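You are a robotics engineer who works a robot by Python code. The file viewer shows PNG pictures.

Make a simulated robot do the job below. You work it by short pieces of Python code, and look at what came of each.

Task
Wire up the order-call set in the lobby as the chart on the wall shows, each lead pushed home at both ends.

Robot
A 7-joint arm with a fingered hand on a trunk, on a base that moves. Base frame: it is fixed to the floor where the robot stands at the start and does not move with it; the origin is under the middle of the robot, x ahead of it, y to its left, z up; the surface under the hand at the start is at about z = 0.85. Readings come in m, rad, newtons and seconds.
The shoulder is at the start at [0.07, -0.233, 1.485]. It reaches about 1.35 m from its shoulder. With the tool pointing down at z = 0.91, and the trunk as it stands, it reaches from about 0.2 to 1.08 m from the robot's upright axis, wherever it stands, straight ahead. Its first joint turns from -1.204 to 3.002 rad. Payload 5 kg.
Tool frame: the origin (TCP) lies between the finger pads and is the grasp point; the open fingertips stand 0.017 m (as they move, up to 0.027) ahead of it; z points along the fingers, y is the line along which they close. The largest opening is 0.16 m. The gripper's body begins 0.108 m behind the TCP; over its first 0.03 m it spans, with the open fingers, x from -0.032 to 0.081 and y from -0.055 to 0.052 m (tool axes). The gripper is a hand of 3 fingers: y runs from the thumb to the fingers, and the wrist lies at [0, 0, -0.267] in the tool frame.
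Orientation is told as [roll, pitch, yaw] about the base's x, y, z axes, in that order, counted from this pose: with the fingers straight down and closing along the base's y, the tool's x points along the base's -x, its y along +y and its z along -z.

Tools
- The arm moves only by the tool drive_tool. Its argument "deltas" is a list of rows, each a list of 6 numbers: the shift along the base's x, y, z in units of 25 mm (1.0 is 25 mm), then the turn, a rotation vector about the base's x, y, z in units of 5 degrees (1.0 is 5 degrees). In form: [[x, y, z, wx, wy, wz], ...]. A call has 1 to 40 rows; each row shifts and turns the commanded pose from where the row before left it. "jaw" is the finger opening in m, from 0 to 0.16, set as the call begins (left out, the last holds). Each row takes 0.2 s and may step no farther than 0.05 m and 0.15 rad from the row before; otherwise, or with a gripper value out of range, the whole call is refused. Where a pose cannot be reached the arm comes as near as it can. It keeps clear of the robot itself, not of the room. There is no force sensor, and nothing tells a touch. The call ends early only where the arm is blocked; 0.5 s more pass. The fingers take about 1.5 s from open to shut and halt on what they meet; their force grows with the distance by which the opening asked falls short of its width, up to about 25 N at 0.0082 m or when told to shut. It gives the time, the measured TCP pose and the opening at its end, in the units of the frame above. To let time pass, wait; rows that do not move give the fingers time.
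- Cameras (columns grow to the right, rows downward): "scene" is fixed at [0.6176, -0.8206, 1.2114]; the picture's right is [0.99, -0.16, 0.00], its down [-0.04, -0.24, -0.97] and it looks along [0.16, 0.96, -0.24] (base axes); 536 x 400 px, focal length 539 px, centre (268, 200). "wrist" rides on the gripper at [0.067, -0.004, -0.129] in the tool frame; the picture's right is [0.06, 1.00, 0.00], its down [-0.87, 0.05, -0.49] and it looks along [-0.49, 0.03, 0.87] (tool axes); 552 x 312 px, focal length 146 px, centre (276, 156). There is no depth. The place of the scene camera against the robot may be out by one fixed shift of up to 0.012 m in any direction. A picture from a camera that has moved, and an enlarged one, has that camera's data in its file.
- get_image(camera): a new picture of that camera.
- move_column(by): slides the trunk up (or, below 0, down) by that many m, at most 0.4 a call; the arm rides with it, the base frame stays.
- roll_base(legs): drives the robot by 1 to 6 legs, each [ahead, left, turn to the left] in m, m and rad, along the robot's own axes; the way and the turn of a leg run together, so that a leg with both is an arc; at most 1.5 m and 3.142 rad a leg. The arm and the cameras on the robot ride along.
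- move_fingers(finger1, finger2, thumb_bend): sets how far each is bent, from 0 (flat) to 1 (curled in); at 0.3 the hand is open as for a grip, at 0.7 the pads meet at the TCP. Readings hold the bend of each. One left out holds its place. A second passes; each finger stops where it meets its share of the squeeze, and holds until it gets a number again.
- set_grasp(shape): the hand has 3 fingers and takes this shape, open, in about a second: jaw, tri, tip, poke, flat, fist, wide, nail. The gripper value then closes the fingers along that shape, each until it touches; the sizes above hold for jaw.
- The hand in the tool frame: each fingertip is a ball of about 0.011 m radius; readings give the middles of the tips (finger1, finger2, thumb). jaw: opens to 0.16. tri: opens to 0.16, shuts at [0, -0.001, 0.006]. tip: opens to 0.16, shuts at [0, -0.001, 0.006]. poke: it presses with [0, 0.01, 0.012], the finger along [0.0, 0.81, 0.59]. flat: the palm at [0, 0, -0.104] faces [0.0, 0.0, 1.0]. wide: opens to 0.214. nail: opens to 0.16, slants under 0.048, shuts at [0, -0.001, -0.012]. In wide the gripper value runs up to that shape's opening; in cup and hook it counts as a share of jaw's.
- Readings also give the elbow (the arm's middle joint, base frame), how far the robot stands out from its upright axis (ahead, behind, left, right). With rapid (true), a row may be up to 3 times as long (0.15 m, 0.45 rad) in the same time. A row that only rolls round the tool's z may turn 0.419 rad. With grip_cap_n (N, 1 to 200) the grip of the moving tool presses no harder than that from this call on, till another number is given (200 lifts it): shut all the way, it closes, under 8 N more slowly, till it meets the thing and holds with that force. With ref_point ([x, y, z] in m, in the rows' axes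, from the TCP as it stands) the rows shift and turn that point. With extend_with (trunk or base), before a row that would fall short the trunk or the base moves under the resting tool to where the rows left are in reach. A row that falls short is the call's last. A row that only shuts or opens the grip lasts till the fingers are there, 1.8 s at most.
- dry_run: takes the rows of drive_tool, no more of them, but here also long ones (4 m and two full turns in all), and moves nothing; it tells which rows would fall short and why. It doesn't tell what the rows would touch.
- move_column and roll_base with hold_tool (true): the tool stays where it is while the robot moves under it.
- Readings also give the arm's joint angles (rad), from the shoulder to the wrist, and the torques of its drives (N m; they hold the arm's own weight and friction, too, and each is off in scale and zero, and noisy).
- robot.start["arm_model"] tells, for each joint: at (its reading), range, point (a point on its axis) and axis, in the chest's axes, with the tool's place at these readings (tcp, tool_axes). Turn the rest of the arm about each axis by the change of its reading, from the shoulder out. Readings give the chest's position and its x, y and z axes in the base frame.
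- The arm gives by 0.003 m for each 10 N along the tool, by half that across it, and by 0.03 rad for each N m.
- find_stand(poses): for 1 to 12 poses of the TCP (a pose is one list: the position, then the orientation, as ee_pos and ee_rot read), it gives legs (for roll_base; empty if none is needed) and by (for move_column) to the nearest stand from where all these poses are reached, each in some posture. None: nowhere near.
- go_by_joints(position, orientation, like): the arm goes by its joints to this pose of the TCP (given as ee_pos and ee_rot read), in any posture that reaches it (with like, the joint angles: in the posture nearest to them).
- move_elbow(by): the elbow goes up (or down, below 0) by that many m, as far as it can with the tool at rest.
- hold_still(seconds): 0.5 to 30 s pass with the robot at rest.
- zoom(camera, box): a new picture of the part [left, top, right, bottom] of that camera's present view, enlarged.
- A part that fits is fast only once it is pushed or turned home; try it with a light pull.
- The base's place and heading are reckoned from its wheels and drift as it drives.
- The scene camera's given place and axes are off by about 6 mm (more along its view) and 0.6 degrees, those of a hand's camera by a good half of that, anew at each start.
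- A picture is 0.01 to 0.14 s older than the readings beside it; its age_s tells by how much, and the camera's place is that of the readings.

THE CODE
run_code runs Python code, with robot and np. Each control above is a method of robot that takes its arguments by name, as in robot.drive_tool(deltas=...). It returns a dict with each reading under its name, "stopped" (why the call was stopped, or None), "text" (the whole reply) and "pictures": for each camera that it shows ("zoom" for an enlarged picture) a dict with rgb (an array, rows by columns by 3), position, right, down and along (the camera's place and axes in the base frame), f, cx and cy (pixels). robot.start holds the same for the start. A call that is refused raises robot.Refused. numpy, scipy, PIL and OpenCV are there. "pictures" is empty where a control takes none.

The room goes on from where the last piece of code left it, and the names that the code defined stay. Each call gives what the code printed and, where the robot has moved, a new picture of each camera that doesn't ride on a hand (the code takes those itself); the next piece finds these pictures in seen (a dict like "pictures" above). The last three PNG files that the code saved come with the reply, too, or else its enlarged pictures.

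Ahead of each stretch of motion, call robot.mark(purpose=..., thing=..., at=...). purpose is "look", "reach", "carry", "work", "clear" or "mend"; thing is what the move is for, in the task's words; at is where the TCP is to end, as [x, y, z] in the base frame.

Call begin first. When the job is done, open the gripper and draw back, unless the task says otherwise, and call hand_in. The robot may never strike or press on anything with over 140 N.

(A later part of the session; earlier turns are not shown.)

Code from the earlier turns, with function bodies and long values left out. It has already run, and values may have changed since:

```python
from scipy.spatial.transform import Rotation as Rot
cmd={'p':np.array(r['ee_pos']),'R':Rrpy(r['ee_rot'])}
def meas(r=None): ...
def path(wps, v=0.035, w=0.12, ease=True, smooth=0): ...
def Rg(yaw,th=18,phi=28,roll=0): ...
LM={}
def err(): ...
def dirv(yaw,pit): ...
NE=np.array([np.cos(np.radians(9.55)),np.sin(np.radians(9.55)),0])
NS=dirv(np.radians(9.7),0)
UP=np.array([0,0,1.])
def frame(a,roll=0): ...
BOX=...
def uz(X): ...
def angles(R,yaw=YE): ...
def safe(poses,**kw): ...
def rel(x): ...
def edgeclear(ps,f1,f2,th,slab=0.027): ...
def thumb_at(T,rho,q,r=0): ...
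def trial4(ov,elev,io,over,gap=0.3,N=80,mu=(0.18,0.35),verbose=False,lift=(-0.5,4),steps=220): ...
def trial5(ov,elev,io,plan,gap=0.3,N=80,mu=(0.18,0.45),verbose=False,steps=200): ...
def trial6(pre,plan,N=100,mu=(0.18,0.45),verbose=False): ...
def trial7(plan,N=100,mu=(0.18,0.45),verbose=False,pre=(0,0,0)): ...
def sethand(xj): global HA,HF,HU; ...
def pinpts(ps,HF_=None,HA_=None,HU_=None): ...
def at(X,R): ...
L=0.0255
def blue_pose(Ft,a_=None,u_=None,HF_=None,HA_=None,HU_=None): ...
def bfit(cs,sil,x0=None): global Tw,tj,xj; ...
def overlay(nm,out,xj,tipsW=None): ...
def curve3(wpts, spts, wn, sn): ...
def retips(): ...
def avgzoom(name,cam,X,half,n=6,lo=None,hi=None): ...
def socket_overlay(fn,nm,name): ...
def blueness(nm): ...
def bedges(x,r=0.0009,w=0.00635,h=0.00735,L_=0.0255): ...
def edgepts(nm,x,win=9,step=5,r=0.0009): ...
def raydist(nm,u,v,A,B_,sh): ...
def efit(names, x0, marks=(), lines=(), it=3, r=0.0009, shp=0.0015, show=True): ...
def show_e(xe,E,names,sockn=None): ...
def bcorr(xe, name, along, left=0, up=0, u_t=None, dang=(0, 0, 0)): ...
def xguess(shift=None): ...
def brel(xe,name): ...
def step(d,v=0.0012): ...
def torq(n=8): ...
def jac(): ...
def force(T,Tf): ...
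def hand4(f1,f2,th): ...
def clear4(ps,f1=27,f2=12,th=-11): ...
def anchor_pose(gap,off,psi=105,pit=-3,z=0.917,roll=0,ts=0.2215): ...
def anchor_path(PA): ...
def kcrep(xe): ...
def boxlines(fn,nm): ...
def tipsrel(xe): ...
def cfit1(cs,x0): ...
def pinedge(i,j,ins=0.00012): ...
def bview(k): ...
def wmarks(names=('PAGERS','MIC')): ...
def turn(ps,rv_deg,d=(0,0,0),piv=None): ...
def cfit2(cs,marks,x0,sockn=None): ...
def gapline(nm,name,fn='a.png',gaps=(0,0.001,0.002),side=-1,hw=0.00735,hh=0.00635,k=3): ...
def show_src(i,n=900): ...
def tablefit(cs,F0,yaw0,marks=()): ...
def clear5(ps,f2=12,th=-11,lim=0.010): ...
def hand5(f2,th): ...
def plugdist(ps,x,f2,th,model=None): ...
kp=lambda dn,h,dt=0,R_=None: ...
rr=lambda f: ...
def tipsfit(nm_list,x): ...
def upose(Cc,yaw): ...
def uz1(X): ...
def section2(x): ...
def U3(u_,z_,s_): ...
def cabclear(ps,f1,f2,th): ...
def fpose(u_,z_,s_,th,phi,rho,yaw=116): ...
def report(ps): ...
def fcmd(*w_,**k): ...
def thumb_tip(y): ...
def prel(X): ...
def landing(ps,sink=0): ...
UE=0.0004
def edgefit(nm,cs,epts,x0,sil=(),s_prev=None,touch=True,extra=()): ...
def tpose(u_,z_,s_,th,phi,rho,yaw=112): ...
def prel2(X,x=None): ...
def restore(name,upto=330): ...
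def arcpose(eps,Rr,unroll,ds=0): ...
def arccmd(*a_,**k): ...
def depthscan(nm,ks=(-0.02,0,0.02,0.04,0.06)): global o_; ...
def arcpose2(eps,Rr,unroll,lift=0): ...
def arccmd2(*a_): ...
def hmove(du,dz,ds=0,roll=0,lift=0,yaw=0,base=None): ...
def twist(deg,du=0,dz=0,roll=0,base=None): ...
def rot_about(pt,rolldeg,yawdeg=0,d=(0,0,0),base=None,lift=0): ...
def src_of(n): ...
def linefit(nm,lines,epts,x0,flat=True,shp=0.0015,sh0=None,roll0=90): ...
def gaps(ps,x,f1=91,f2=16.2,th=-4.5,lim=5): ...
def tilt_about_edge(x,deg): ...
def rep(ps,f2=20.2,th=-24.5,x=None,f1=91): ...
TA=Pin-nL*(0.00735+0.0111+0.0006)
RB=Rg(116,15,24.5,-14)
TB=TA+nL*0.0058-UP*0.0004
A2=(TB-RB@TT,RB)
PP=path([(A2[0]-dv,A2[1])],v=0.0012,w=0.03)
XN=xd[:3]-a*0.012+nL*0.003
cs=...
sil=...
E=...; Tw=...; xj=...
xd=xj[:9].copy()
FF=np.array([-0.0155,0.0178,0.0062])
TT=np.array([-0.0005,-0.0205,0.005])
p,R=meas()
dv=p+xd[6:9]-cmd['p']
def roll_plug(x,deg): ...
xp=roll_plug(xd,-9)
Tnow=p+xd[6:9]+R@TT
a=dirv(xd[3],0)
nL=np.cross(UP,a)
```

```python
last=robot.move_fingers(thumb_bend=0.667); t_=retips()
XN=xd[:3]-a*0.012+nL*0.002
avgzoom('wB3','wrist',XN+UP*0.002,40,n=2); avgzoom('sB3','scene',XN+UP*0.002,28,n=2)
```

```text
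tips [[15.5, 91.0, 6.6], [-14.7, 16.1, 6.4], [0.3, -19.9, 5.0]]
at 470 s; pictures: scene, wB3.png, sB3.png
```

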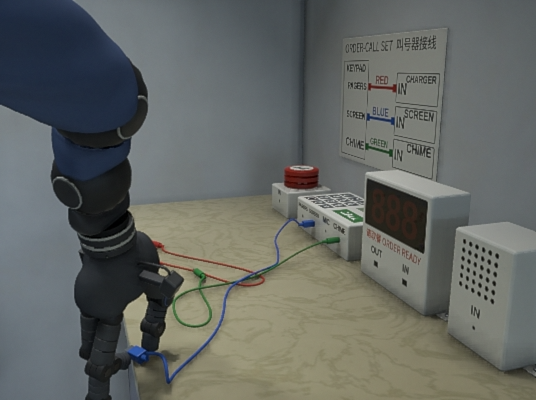

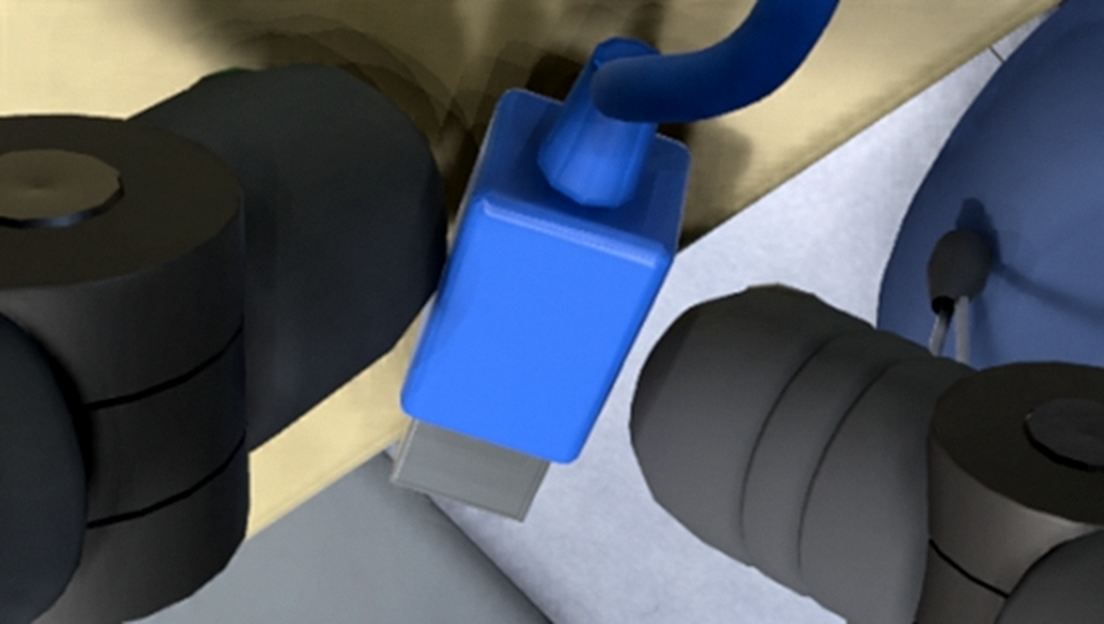

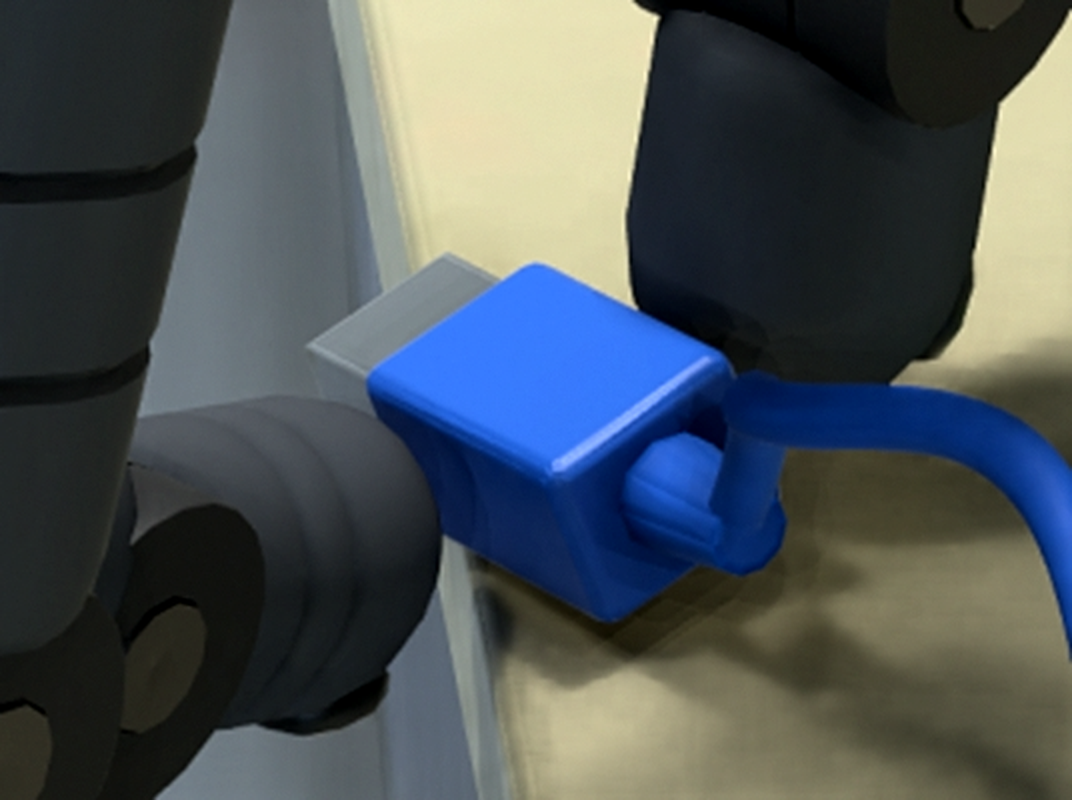

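```python
FF=np.array([-0.0155,0.0178,0.0062]); TT=np.array([-0.0005,-0.0186,0.005]); FFn,TTn=FF,TT
cs=[('wB3',L,1,1,481,196),('wB3',L,1,-1,670,258),('wB3',0,1,1,403,409),('wB3',0,1,-1,574,461),('wB3',L,-1,-1,688,147),('wB3',L,-1,1,510,90),('sB3',L,1,-1,554,477),('sB3',L,1,1,722,355),('sB3',0,1,1,537,264),('sB3',0,1,-1,369,378),('sB3',L,-1,-1,608,621)]
sil=[('wB3',2,u,v) for u,v in[(322,66),(388,100),(432,162),(446,228)]]+[('wB3',1,u,v) for u,v in[(750,291),(690,311),(645,362),(630,425),(645,485)]]+[('sB3',1,u,v) for u,v in[(335,402),(395,435),(430,487),(441,547),(425,617)]]+[('sB3',2,u,v) for u,v in[(627,215),(631,280)]]
xj,Tw,tj,E=edgefit('wB3',cs,[(135,620),(250,540),(385,452),(685,249),(850,142),(1050,8)],xd,sil,touch=True,extra=('sB3',)); show_e(xj[:9],E,['wB3','sB3'])
print(prel2(Tw[0],xj),prel2(Tw[1],xj))
```

```text
rms 0.48 n 222 ang [124.7  -6.5  76.1] shift [-0.1  2.3 -0.5] tips [[-16.3, 18.1, 6.4], [-0.9, -18.3, 4.8]] lowest 0.1
f2 uz [-13.    5.5 -25.3] left/up/behind [  3.2 -19.8   8.9]
th uz [ 23.2  17.  -14.1] left/up/behind [ 4.7 19.2 15.3]
chi 104 gap 2.0 | xi 133 gap 0.3 | iota 92.2
  s 0 [[-6.7, 10.6, -11.9], [-3.4, -1.7, -11.9], [9.4, 1.8, -5.4]] (BL,BR,TR)
  s 0.013 [[-1.3, 12.0, -23.6], [2.1, -0.2, -23.6], [14.9, 3.3, -17.1]] (BL,BR,TR)
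  s 0.0255 [[4.0, 13.5, -34.8], [7.4, 1.2, -34.8], [20.1, 4.7, -28.4]] (BL,BR,TR)
[  3.2 -19.8   8.9] [ 4.7 19.2 15.3]
at 470 s; pictures: a.png, b.png
```

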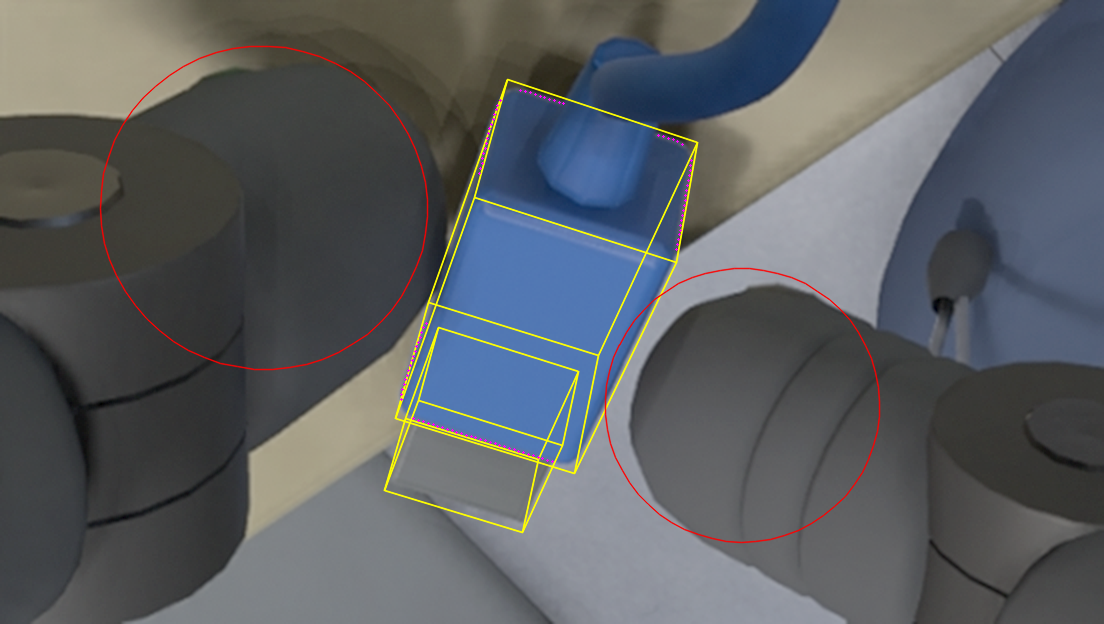

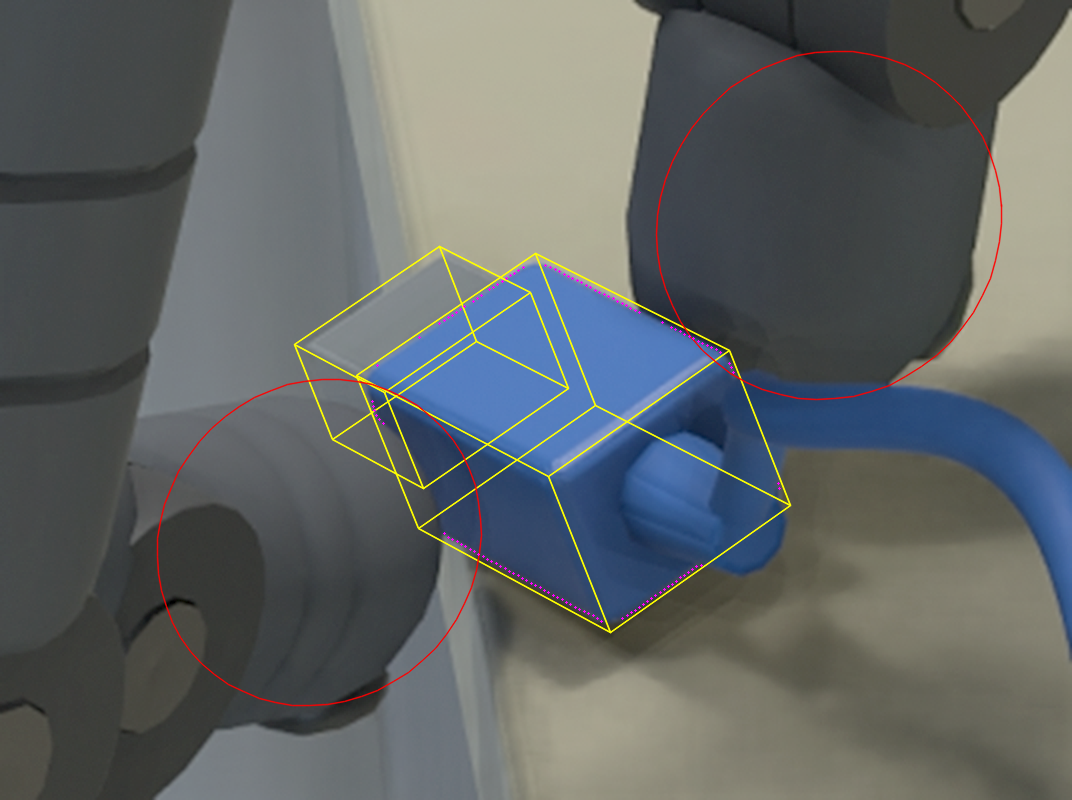

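```python
xd=xj[:9].copy(); FF=tj[0].copy(); TT=tj[1].copy(); FFn,TTn=FF,TT
p,R=meas(); dv=p+xd[6:9]-cmd['p']; print('dv',dv*1000)
Tnow=p+xd[6:9]+R@TT; a=dirv(xd[3],0); nL=np.cross(UP,a)
xp=roll_plug(xd,-5); xp[:3]+=nL*0.0028
for yw,ro,push,dz in((125,-18,3.8,-1.5),(127,-18,3.8,-1.5),(127,-18,4.5,-1.5),(127,-19.5,4.5,-1.5)):
    R_=Rg(yw,15,24.5,ro); T_=Tnow+nL*push/1000+UP*dz/1000+a*0.0005; ps=(T_-R_@TT,R_)
    f_c=ps[0]+R_@(FF-[0,0.001,0]); t_c=ps[0]+R_@(TT+[0,0.001,0])
    print(yw,ro,rep(ps,18,-18.3,xp),'closed',prel2(f_c,xp),prel2(t_c,xp),{k:float(v) for k,v in edgeclear((ps[0]-NE*UE,ps[1]),91,17,-17.5).items() if v<6})
```

```text
dv [ 1.2465  3.0186 -0.5951]
125 -18 ('f2', [-13.7, 1.6, -31.7], 'th', [19.5, 15.5, -15.2], {'th1': 0.0, 'f2a': 2.5}, {'th1': 3.7, 'thN': 4.1, 'f2a': 2.6, 'f2N': 5.1}) closed [  0.3 -20.   13.5] [ 1.1 17.7 15. ] {'th1': 3.4, 'thN': 3.8, 'f2a': 2.1, 'f2N': 4.5}
127 -18 ('f2', [-13.1, 1.6, -32.9], 'th', [19.5, 15.5, -15.2], {'th1': 0.0, 'f2a': 2.4}, {'th1': 3.7, 'thN': 4.1, 'f2a': 2.0, 'f2N': 4.6}) closed [  0.1 -20.   14.8] [ 1.1 17.7 15.1] {'th1': 3.4, 'thN': 3.8, 'f2a': 1.6, 'f2N': 3.9}
127 -18 ('f2', [-13.7, 1.6, -33.2], 'th', [18.9, 15.5, -15.5], {'th1': -0.6, 'f2a': 3.1}, {'th1': 3.7, 'thN': 4.1, 'f2a': 2.7, 'f2N': 5.2}) closed [  0.3 -20.7  14.8] [ 1.4 17.1 15.1] {'th1': 3.4, 'thN': 3.8, 'f2a': 2.2, 'f2N': 4.6}
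127 -19.5 ('f2', [-13.4, 0.6, -33.0], 'th', [18.9, 15.5, -15.5], {'th1': -0.6, 'f2a': 3.0}, {'th1': 3.7, 'thN': 4.5, 'f2a': 2.2, 'f2N': 4.6}) closed [ -0.7 -20.6  14.7] [ 1.3 17.1 15.1] {'th1': 3.4, 'thN': 4.2, 'f2a': 1.7, 'f2N': 3.9}
at 470 s; pictures: none, as the robot has not moved
```

```python
R_=Rg(127,15,24.5,-18); T_=Tnow+nL*0.0038-UP*0.0014+a*0.0005; A3=(T_-R_@TT-dv,R_)
Rm=Rg(119.5,15,24.5,-15); Tm=Tnow+nL*0.0018-UP*0.0003+a*0.0002; Am=(Tm-Rm@TT-dv,Rm)
PP=path([Am,A3],v=0.001,w=0.035); print(len(PP))
robot.mark(purpose='reach',thing='blue lead, second plug',at=[float(v) for v in A3[0]])
r=safe(PP); retips()
p,R=meas(); print('f2',uz(p+xd[6:9]+R@FF),'th',uz(p+xd[6:9]+R@TT))
XN=xd[:3]-a*0.012+nL*0.003
avgzoom('wB4','wrist',XN+UP*0.002,40,n=2); avgzoom('sB4','scene',XN+UP*0.002,28,n=2)
```

```text
8
err mm [-1.1  0.1 -2.1] deg [ 0.4  -0.19  0.12]
tips [[15.6, 91.1, 6.7], [-14.7, 16.3, 6.3], [0.2, -19.7, 5.2]]
f2 [-15.6  -0.4 -33. ] th [ 17.   13.8 -15.4]
at 472 s; pictures: scene, wB4.png, sB4.png
```

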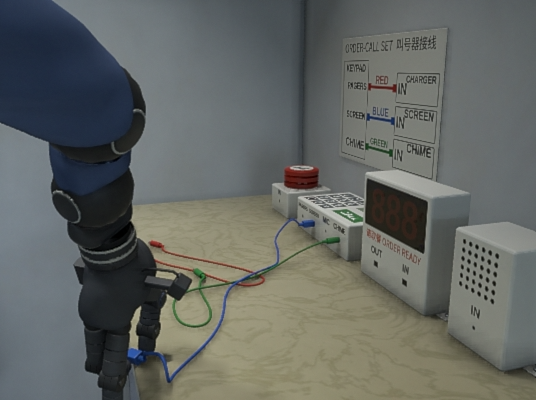

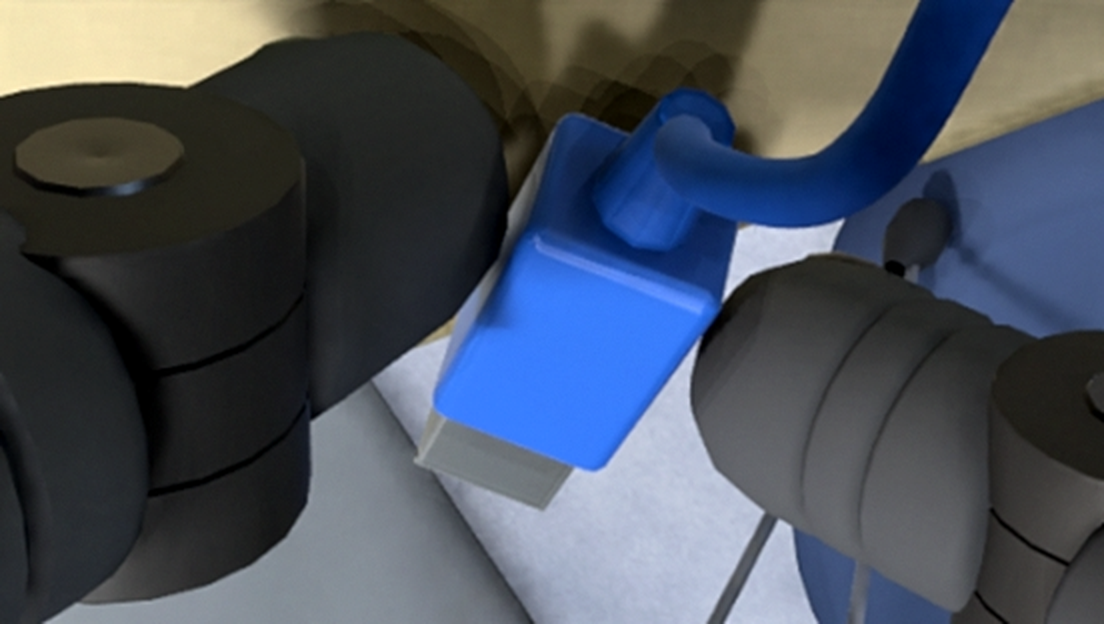

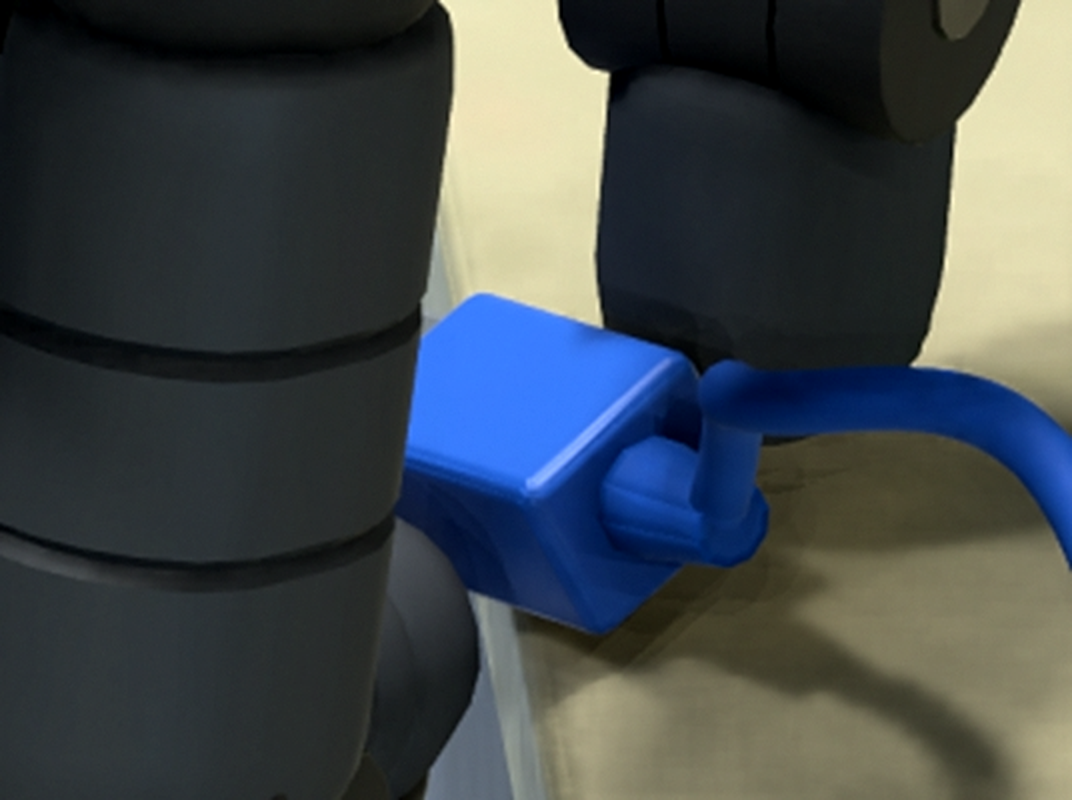

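```python
cs=[('wB4',L,1,1,533,232),('wB4',L,1,-1,717,301),('wB4',0,1,1,436,409),('wB4',0,1,-1,601,468),('wB4',L,-1,1,567,115),('sB4',L,1,-1,526,493),('sB4',L,1,1,680,353),('sB4',0,1,1,481,294),('sB4',L,-1,-1,598,632)]
sil=[('wB4',2,u,v) for u,v in[(385,33),(450,67),(494,130),(508,197)]]+[('wB4',1,u,v) for u,v in[(810,258),(750,277),(692,390),(706,452)]]+[('sB4',1,u,v) for u,v in[(420,535),(458,580),(479,640),(470,700)]]+[('sB4',2,u,v) for u,v in[(596,255),(602,320)]]
x0=xp.copy(); x0[3]+=0.1
xj,Tw,tj,E=edgefit('wB4',cs,[(420,346),(450,334),(745,225),(940,157),(1095,102)],x0,sil,touch=True,extra=('sB4',)); show_e(xj[:9],E,['wB4','sB4'])
print(prel2(Tw[0],xj),prel2(Tw[1],xj))
```

```text
rms 0.50 n 123 ang [127.9 -11.   70.7] shift [-0.   2.5  1.6] tips [[-14.9, 17.7, 7.3], [0.3, -18.9, 6.5]] lowest 0.5
f2 uz [-13.9   1.  -33. ] left/up/behind [  0.4 -20.1  13.5]
th uz [ 18.6  14.6 -14.9] left/up/behind [ 0.8 19.5 15.6]
chi 115 gap 2.3 | xi 121 gap 0.5 | iota 90.5
  s 0 [[-12.2, 8.0, -14.9], [-7.4, -3.7, -14.9], [4.4, 1.0, -7.5]] (BL,BR,TR)
  s 0.013 [[-6.1, 10.5, -26.2], [-1.4, -1.2, -26.2], [10.4, 3.5, -18.8]] (BL,BR,TR)
  s 0.0255 [[-0.3, 12.9, -37.0], [4.5, 1.1, -37.0], [16.2, 5.9, -29.6]] (BL,BR,TR)
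[  0.4 -20.1  13.5] [ 0.8 19.5 15.6]
at 472 s; pictures: a.png, b.png
```

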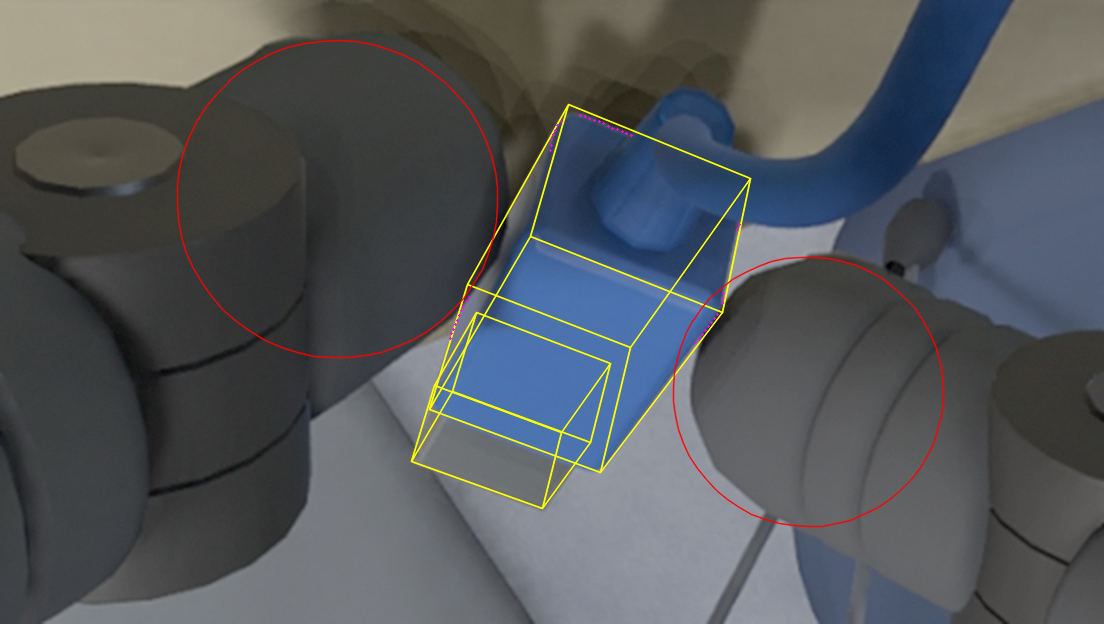

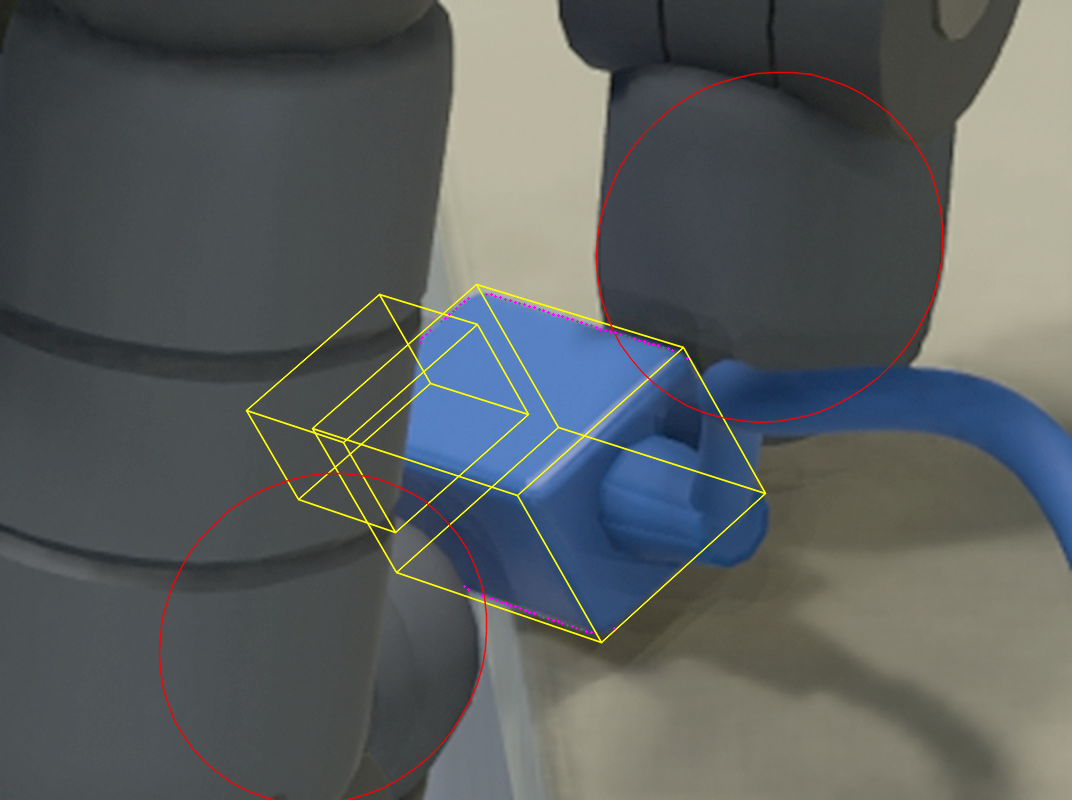

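```python
xd=xj[:9].copy()
last=robot.move_fingers(finger2=0.682,thumb_bend=0.692); t_=retips(); print(last['bend'],err()*1000)
last=robot.move_fingers(finger2=0.70,thumb_bend=0.705); t_=retips(); print(last['bend'],err()*1000)
avgzoom('wB5','wrist',XN+UP*0.002,40,n=2); avgzoom('sB5','scene',XN+UP*0.002,28,n=2)
```

```text
tips [[15.6, 91.1, 6.7], [-14.7, 16.4, 7.3], [0.3, -12.7, 4.4]]
[0.3, 0.67, 0.69] [-0.8097  0.2213 -1.8719]
tips [[15.6, 91.1, 6.7], [-14.7, 15.4, 7.4], [0.2, -12.7, 2.3]]
[0.3, 0.67, 0.68] [-0.8097  0.3213 -1.8719]
at 475 s; pictures: scene, wB5.png, sB5.png
```

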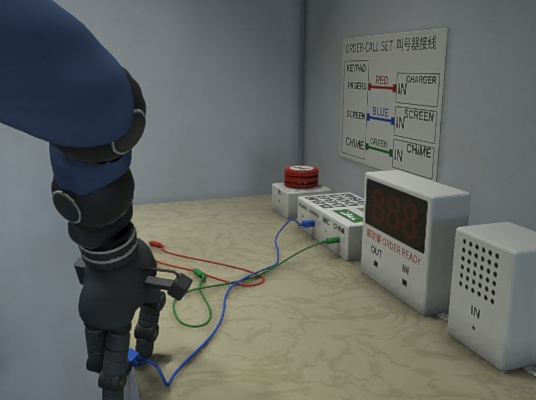

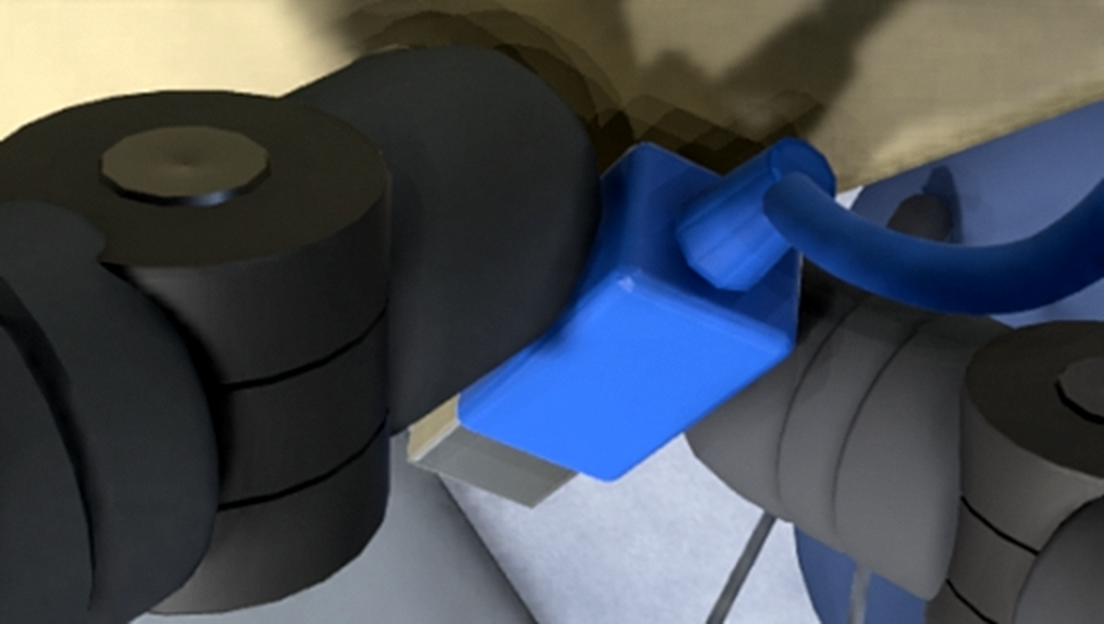

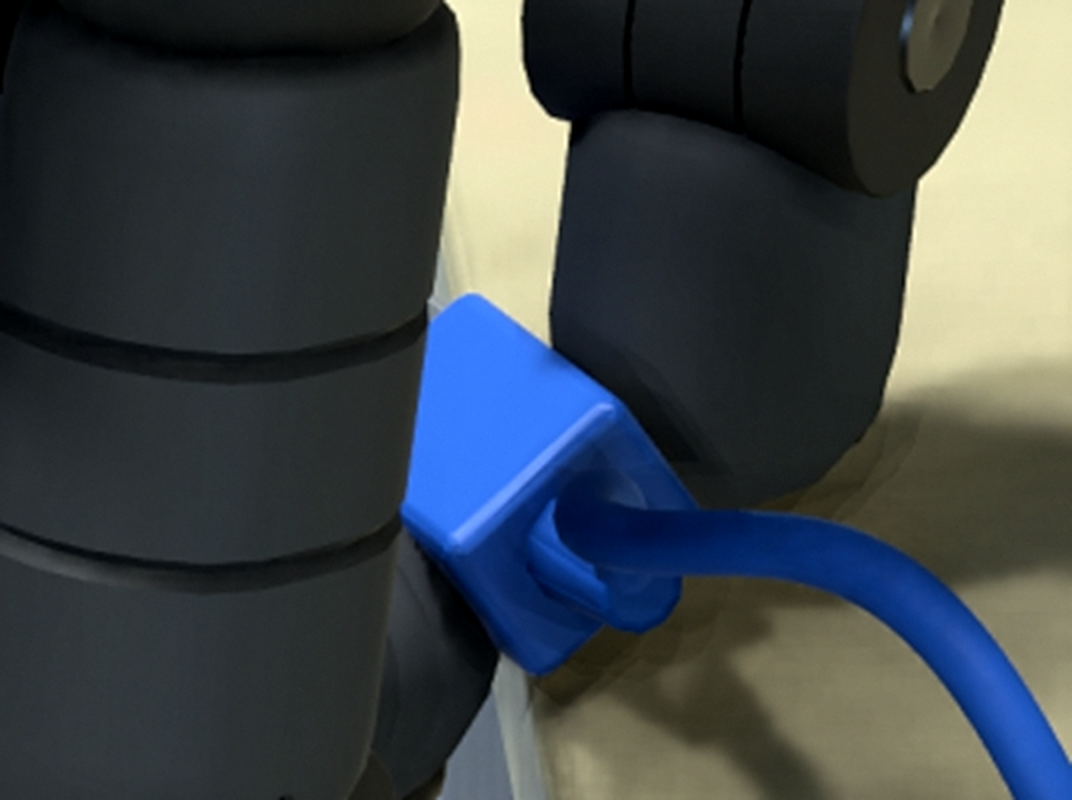

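```python
FF=np.array([-0.015,0.0168,0.0075]); TT=np.array([0,-0.012,0.0032]); FFn,TTn=FF,TT
cs=[('wB5',L,1,1,627,278),('wB5',L,1,-1,793,342),('wB5',0,1,1,461,418),('wB5',0,1,-1,612,480),('wB5',L,-1,1,644,143),('sB5',L,1,-1,455,549),('sB5',L,1,1,612,405),('sB5',0,1,1,471,293),('sB5',L,-1,-1,537,674)]
sil=[('wB5',2,u,v) for u,v in[(478,48),(545,82),(588,143),(601,210)]]+[('wB5',1,u,v) for u,v in[(686,435),(700,457)]]+[('sB5',1,u,v) for u,v in[(496,665),(480,715)]]+[('sB5',2,u,v) for u,v in[(550,300)]]
x0=xd.copy(); x0[3]-=0.25
xj,Tw,tj,E=edgefit('wB5',cs,[(395,354+80),(840,191),(940,157),(1095,102)][1:],x0,sil,touch=False,extra=('sB5',)); show_e(xj[:9],E,['wB5','sB5'])
print(prel2(Tw[0],xj),prel2(Tw[1],xj))
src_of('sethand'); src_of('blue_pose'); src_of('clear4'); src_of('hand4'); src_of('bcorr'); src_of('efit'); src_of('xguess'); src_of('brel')
```

```text
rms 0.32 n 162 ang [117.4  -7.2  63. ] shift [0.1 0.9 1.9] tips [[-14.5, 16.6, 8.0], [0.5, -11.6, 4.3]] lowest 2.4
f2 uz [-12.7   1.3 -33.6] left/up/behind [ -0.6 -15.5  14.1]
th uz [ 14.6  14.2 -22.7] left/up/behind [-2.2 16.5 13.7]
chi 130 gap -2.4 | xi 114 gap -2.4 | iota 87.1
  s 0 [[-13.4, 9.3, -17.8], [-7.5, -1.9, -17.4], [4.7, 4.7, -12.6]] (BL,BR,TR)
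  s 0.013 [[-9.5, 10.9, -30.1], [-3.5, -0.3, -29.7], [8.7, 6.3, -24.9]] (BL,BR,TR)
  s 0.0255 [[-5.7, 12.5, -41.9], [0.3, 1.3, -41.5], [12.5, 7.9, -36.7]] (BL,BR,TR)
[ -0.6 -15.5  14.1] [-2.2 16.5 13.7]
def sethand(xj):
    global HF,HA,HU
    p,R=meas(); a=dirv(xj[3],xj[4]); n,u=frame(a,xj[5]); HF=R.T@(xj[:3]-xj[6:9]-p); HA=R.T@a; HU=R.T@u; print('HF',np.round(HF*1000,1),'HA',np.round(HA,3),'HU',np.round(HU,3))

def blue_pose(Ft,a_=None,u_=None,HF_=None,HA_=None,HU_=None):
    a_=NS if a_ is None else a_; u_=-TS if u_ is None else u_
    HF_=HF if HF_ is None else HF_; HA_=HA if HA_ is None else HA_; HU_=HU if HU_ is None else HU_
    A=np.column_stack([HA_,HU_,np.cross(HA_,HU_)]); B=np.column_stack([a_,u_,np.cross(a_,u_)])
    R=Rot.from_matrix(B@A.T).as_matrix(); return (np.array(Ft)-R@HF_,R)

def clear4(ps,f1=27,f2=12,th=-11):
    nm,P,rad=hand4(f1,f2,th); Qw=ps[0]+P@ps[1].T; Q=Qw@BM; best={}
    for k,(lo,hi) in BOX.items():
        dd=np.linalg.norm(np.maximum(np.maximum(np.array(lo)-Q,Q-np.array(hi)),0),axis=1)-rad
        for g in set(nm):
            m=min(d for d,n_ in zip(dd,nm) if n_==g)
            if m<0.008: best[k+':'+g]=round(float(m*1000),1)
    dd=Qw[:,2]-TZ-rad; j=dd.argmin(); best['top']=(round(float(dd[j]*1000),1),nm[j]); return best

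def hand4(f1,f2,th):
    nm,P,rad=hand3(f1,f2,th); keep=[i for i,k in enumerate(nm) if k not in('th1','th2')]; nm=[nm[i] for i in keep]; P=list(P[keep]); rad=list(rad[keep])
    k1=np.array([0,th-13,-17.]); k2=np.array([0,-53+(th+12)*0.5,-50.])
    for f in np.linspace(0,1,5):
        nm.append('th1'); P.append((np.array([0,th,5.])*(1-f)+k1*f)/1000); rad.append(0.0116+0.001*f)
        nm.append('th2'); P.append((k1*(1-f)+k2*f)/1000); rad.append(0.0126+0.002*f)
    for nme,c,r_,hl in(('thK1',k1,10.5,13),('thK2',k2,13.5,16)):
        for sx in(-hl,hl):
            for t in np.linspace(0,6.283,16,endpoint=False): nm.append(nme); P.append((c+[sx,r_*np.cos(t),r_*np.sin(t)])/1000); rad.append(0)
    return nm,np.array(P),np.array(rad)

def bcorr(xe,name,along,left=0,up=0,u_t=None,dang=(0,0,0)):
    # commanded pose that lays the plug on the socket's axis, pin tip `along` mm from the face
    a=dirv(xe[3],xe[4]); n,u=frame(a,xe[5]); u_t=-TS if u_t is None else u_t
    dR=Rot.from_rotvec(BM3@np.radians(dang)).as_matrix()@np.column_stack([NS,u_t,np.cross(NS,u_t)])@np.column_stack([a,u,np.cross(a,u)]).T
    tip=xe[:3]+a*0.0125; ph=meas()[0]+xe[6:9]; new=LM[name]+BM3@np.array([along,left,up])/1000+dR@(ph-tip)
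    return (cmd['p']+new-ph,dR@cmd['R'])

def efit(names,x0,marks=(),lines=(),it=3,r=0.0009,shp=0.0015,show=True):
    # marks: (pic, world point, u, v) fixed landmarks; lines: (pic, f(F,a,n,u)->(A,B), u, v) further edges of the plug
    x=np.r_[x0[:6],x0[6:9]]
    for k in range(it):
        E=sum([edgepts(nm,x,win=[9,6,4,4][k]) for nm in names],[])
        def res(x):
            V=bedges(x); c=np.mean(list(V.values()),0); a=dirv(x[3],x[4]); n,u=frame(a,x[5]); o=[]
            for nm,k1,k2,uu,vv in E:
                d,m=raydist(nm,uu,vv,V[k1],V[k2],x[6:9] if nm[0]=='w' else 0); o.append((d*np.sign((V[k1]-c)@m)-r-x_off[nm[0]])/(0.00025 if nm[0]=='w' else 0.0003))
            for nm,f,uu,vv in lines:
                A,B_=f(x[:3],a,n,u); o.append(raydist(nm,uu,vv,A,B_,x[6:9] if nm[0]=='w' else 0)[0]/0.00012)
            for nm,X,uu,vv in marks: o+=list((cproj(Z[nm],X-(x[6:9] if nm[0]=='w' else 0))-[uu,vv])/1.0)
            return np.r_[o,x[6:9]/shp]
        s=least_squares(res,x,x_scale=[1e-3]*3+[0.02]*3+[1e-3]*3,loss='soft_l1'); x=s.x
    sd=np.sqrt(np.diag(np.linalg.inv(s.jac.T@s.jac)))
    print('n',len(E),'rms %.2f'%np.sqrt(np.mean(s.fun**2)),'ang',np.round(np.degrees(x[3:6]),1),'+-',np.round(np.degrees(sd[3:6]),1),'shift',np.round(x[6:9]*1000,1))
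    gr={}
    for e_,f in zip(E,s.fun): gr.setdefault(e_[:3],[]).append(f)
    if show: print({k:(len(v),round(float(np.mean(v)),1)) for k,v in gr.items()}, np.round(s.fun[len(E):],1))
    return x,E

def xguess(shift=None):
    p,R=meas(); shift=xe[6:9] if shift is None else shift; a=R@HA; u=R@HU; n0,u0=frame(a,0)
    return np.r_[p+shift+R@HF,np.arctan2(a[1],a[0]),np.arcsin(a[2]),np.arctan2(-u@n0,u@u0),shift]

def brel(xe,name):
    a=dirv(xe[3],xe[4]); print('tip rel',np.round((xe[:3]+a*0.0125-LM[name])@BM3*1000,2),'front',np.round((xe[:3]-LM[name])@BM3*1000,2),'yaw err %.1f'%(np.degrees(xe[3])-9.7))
at 475 s; pictures: a.png, b.png
```

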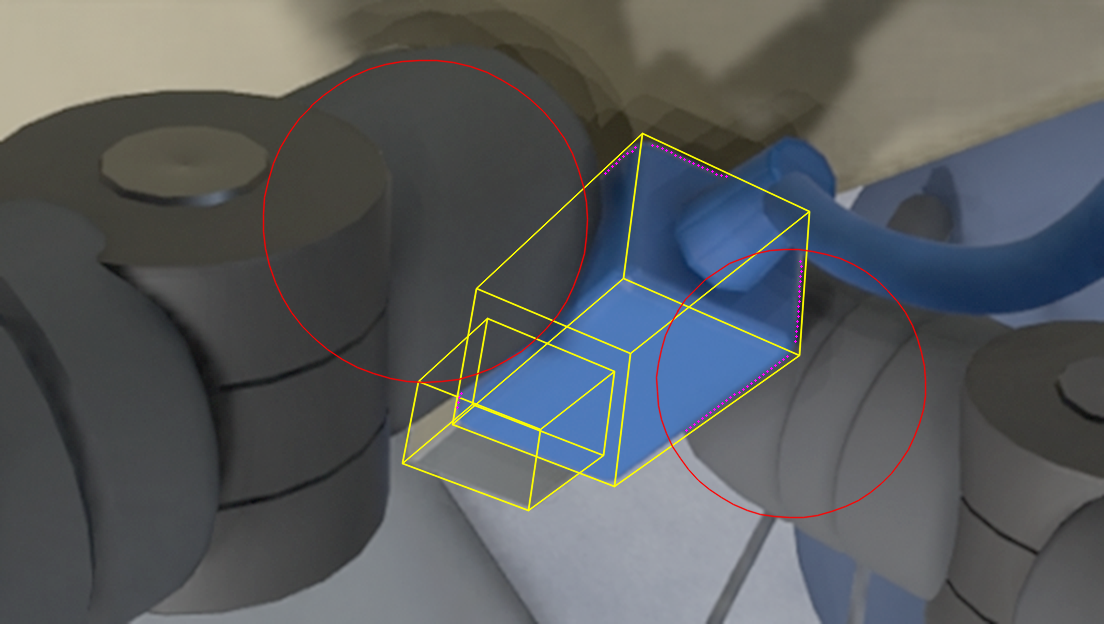

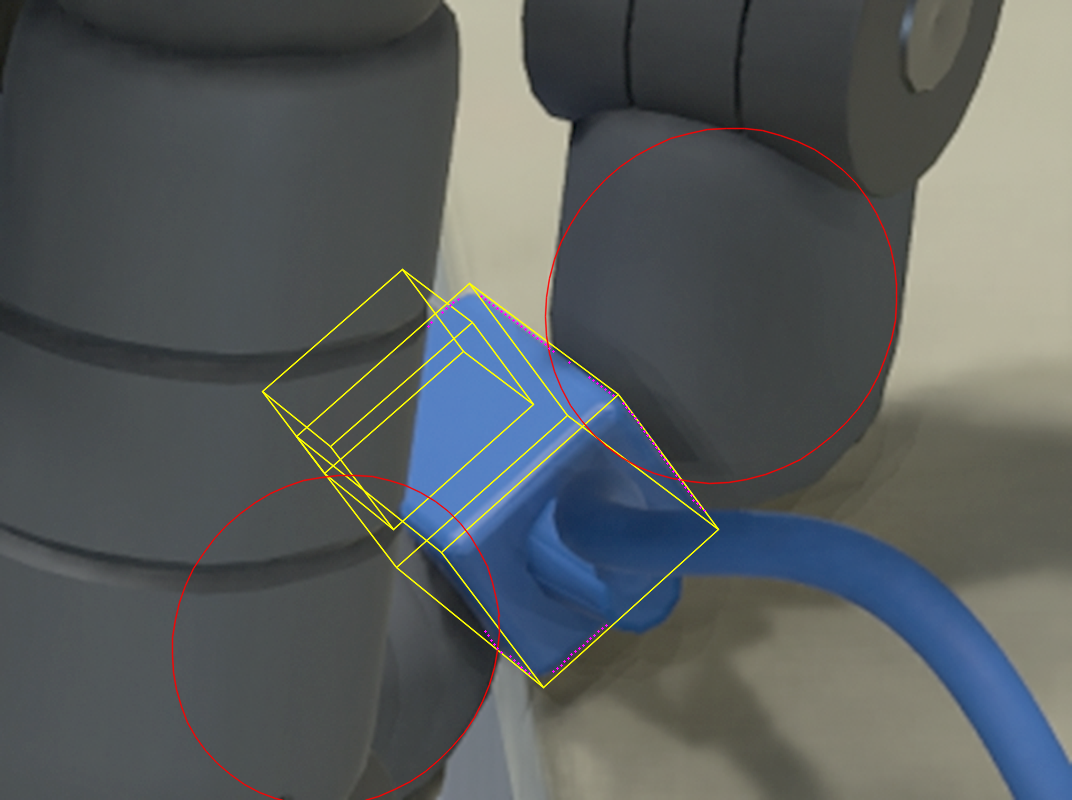

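```python
sethand(xj)
print(BOX)
for al in(-20,-3,9,13):
    ps=blue_pose(LM['scrIN']+NS*(al-12.5)/1000); print(al,angles(ps[1],9.7).round(1),clear4(ps,27,16,-12),clear4(ps,91,16,-12)['top'])
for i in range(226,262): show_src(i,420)
```

```text
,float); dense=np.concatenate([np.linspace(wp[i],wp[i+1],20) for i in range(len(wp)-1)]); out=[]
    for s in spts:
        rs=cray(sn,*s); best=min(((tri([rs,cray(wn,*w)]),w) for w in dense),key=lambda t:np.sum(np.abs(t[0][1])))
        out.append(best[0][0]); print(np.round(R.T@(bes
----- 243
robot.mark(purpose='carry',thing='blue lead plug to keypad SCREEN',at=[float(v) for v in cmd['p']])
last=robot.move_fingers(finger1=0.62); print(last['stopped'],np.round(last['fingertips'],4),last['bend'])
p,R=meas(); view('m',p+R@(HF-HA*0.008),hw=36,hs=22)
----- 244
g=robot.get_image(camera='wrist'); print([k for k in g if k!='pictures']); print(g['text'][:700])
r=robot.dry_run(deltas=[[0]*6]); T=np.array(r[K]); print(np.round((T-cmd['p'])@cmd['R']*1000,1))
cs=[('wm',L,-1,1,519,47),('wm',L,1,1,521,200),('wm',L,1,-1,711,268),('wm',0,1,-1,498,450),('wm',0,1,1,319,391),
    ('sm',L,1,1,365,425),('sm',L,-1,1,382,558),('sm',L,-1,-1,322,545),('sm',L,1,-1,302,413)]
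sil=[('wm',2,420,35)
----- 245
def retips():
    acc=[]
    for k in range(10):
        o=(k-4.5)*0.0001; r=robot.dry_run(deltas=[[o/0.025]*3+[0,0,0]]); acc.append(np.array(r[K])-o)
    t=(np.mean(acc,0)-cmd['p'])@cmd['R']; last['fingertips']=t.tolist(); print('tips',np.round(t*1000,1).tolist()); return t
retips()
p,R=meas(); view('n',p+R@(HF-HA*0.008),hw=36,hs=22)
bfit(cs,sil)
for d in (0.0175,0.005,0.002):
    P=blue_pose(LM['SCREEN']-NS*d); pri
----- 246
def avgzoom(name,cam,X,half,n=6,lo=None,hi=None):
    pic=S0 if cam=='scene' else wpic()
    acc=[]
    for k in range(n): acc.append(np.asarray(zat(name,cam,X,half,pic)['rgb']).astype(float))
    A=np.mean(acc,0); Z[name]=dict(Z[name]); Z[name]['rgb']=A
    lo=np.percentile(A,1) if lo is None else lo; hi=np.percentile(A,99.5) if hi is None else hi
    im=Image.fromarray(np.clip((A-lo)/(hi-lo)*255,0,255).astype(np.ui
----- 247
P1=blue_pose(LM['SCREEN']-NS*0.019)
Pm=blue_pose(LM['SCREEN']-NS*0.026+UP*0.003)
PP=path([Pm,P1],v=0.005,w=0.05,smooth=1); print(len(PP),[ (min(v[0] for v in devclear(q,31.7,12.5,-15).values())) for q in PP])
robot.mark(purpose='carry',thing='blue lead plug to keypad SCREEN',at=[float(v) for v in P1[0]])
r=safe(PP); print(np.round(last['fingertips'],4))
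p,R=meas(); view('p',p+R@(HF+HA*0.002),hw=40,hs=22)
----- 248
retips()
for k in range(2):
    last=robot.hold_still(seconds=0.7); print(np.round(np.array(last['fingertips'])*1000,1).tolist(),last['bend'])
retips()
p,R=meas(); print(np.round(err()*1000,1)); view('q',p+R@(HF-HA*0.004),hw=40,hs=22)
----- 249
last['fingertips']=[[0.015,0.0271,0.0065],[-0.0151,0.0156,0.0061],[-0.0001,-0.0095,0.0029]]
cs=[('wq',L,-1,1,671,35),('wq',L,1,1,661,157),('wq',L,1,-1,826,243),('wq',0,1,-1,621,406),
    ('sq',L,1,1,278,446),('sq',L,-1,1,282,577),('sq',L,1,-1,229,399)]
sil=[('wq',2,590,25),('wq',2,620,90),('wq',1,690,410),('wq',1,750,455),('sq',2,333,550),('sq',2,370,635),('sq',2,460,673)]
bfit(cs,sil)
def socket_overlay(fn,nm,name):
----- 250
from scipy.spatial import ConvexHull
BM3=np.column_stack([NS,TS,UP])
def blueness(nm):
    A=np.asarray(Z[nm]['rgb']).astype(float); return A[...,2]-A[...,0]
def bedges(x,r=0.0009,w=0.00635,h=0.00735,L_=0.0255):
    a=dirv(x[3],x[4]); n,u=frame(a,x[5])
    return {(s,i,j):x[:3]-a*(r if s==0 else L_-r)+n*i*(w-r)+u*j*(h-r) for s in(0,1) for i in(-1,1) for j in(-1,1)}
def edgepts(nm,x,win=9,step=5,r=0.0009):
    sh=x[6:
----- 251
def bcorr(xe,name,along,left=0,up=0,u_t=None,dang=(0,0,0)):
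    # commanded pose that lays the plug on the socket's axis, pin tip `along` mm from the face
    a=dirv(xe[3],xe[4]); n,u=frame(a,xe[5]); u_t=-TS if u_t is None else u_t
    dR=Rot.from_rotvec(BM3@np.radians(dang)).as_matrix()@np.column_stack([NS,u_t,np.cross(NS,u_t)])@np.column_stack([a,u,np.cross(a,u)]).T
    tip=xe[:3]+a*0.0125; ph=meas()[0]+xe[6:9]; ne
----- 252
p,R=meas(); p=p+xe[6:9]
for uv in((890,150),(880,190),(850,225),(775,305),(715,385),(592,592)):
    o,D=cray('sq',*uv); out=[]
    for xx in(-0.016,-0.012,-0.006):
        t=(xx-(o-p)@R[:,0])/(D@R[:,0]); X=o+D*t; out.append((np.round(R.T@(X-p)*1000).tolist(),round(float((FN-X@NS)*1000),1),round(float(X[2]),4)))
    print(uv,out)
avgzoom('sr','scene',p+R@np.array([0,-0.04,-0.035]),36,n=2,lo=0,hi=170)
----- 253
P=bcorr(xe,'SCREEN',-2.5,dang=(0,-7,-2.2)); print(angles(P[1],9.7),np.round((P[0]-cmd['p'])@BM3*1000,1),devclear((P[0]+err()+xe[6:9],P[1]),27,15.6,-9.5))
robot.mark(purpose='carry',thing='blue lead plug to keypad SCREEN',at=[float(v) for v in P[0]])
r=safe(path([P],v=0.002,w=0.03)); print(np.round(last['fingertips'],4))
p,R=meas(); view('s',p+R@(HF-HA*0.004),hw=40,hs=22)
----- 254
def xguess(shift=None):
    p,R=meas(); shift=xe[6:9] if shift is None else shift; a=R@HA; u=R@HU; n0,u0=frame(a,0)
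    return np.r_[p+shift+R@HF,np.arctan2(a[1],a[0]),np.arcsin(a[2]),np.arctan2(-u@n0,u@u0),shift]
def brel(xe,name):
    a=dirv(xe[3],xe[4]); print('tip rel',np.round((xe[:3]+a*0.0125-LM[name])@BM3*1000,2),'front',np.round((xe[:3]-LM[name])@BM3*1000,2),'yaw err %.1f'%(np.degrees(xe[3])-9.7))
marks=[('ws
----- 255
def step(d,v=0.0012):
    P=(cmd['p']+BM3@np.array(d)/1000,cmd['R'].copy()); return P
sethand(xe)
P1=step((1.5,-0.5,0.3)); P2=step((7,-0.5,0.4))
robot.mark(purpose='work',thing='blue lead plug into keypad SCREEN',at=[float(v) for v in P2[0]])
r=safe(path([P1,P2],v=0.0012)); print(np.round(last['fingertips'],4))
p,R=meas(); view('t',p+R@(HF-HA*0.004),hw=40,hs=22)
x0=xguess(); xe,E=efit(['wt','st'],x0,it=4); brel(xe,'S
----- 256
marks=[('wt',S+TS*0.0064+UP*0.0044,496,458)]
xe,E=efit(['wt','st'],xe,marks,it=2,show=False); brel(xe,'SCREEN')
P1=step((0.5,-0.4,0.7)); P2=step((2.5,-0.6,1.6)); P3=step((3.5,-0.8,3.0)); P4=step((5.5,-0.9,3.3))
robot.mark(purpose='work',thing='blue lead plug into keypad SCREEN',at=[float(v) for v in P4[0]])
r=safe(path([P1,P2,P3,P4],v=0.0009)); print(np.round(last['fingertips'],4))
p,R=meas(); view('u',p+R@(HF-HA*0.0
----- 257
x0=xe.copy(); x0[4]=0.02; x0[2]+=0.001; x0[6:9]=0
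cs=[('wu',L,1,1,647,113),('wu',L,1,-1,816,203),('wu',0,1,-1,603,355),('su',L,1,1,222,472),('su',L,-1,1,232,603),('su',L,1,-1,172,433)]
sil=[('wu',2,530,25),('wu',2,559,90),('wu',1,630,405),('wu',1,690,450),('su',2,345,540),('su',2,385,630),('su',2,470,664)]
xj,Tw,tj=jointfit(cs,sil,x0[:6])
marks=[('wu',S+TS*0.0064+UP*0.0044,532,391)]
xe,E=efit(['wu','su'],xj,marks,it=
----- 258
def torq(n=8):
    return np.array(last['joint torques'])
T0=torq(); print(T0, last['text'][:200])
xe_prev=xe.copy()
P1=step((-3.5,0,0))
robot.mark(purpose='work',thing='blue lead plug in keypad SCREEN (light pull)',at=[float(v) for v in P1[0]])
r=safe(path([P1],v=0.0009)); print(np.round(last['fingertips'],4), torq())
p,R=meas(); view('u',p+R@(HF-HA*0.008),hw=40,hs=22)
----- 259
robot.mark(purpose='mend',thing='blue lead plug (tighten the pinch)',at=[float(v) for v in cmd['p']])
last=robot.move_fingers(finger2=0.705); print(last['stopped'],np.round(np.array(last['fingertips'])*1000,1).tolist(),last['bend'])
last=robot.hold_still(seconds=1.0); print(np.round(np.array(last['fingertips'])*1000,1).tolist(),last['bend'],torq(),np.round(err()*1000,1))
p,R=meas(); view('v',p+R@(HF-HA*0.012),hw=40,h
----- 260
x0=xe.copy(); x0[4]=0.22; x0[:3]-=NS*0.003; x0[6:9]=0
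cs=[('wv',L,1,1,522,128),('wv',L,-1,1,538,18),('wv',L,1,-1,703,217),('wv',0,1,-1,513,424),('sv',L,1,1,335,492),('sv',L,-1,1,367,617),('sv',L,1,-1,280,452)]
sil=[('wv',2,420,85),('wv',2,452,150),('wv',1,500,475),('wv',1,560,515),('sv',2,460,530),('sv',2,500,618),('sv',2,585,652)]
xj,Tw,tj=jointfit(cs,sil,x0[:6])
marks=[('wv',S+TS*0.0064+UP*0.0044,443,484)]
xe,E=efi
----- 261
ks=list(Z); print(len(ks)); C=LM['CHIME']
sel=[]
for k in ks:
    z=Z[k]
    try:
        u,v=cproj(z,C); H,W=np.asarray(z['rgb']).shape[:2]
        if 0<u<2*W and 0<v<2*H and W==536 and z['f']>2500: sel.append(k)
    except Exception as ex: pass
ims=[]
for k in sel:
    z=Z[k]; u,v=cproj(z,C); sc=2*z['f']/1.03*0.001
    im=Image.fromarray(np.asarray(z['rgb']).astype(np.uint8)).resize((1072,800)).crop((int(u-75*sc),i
at 475 s; pictures: none, as the robot has not moved
```

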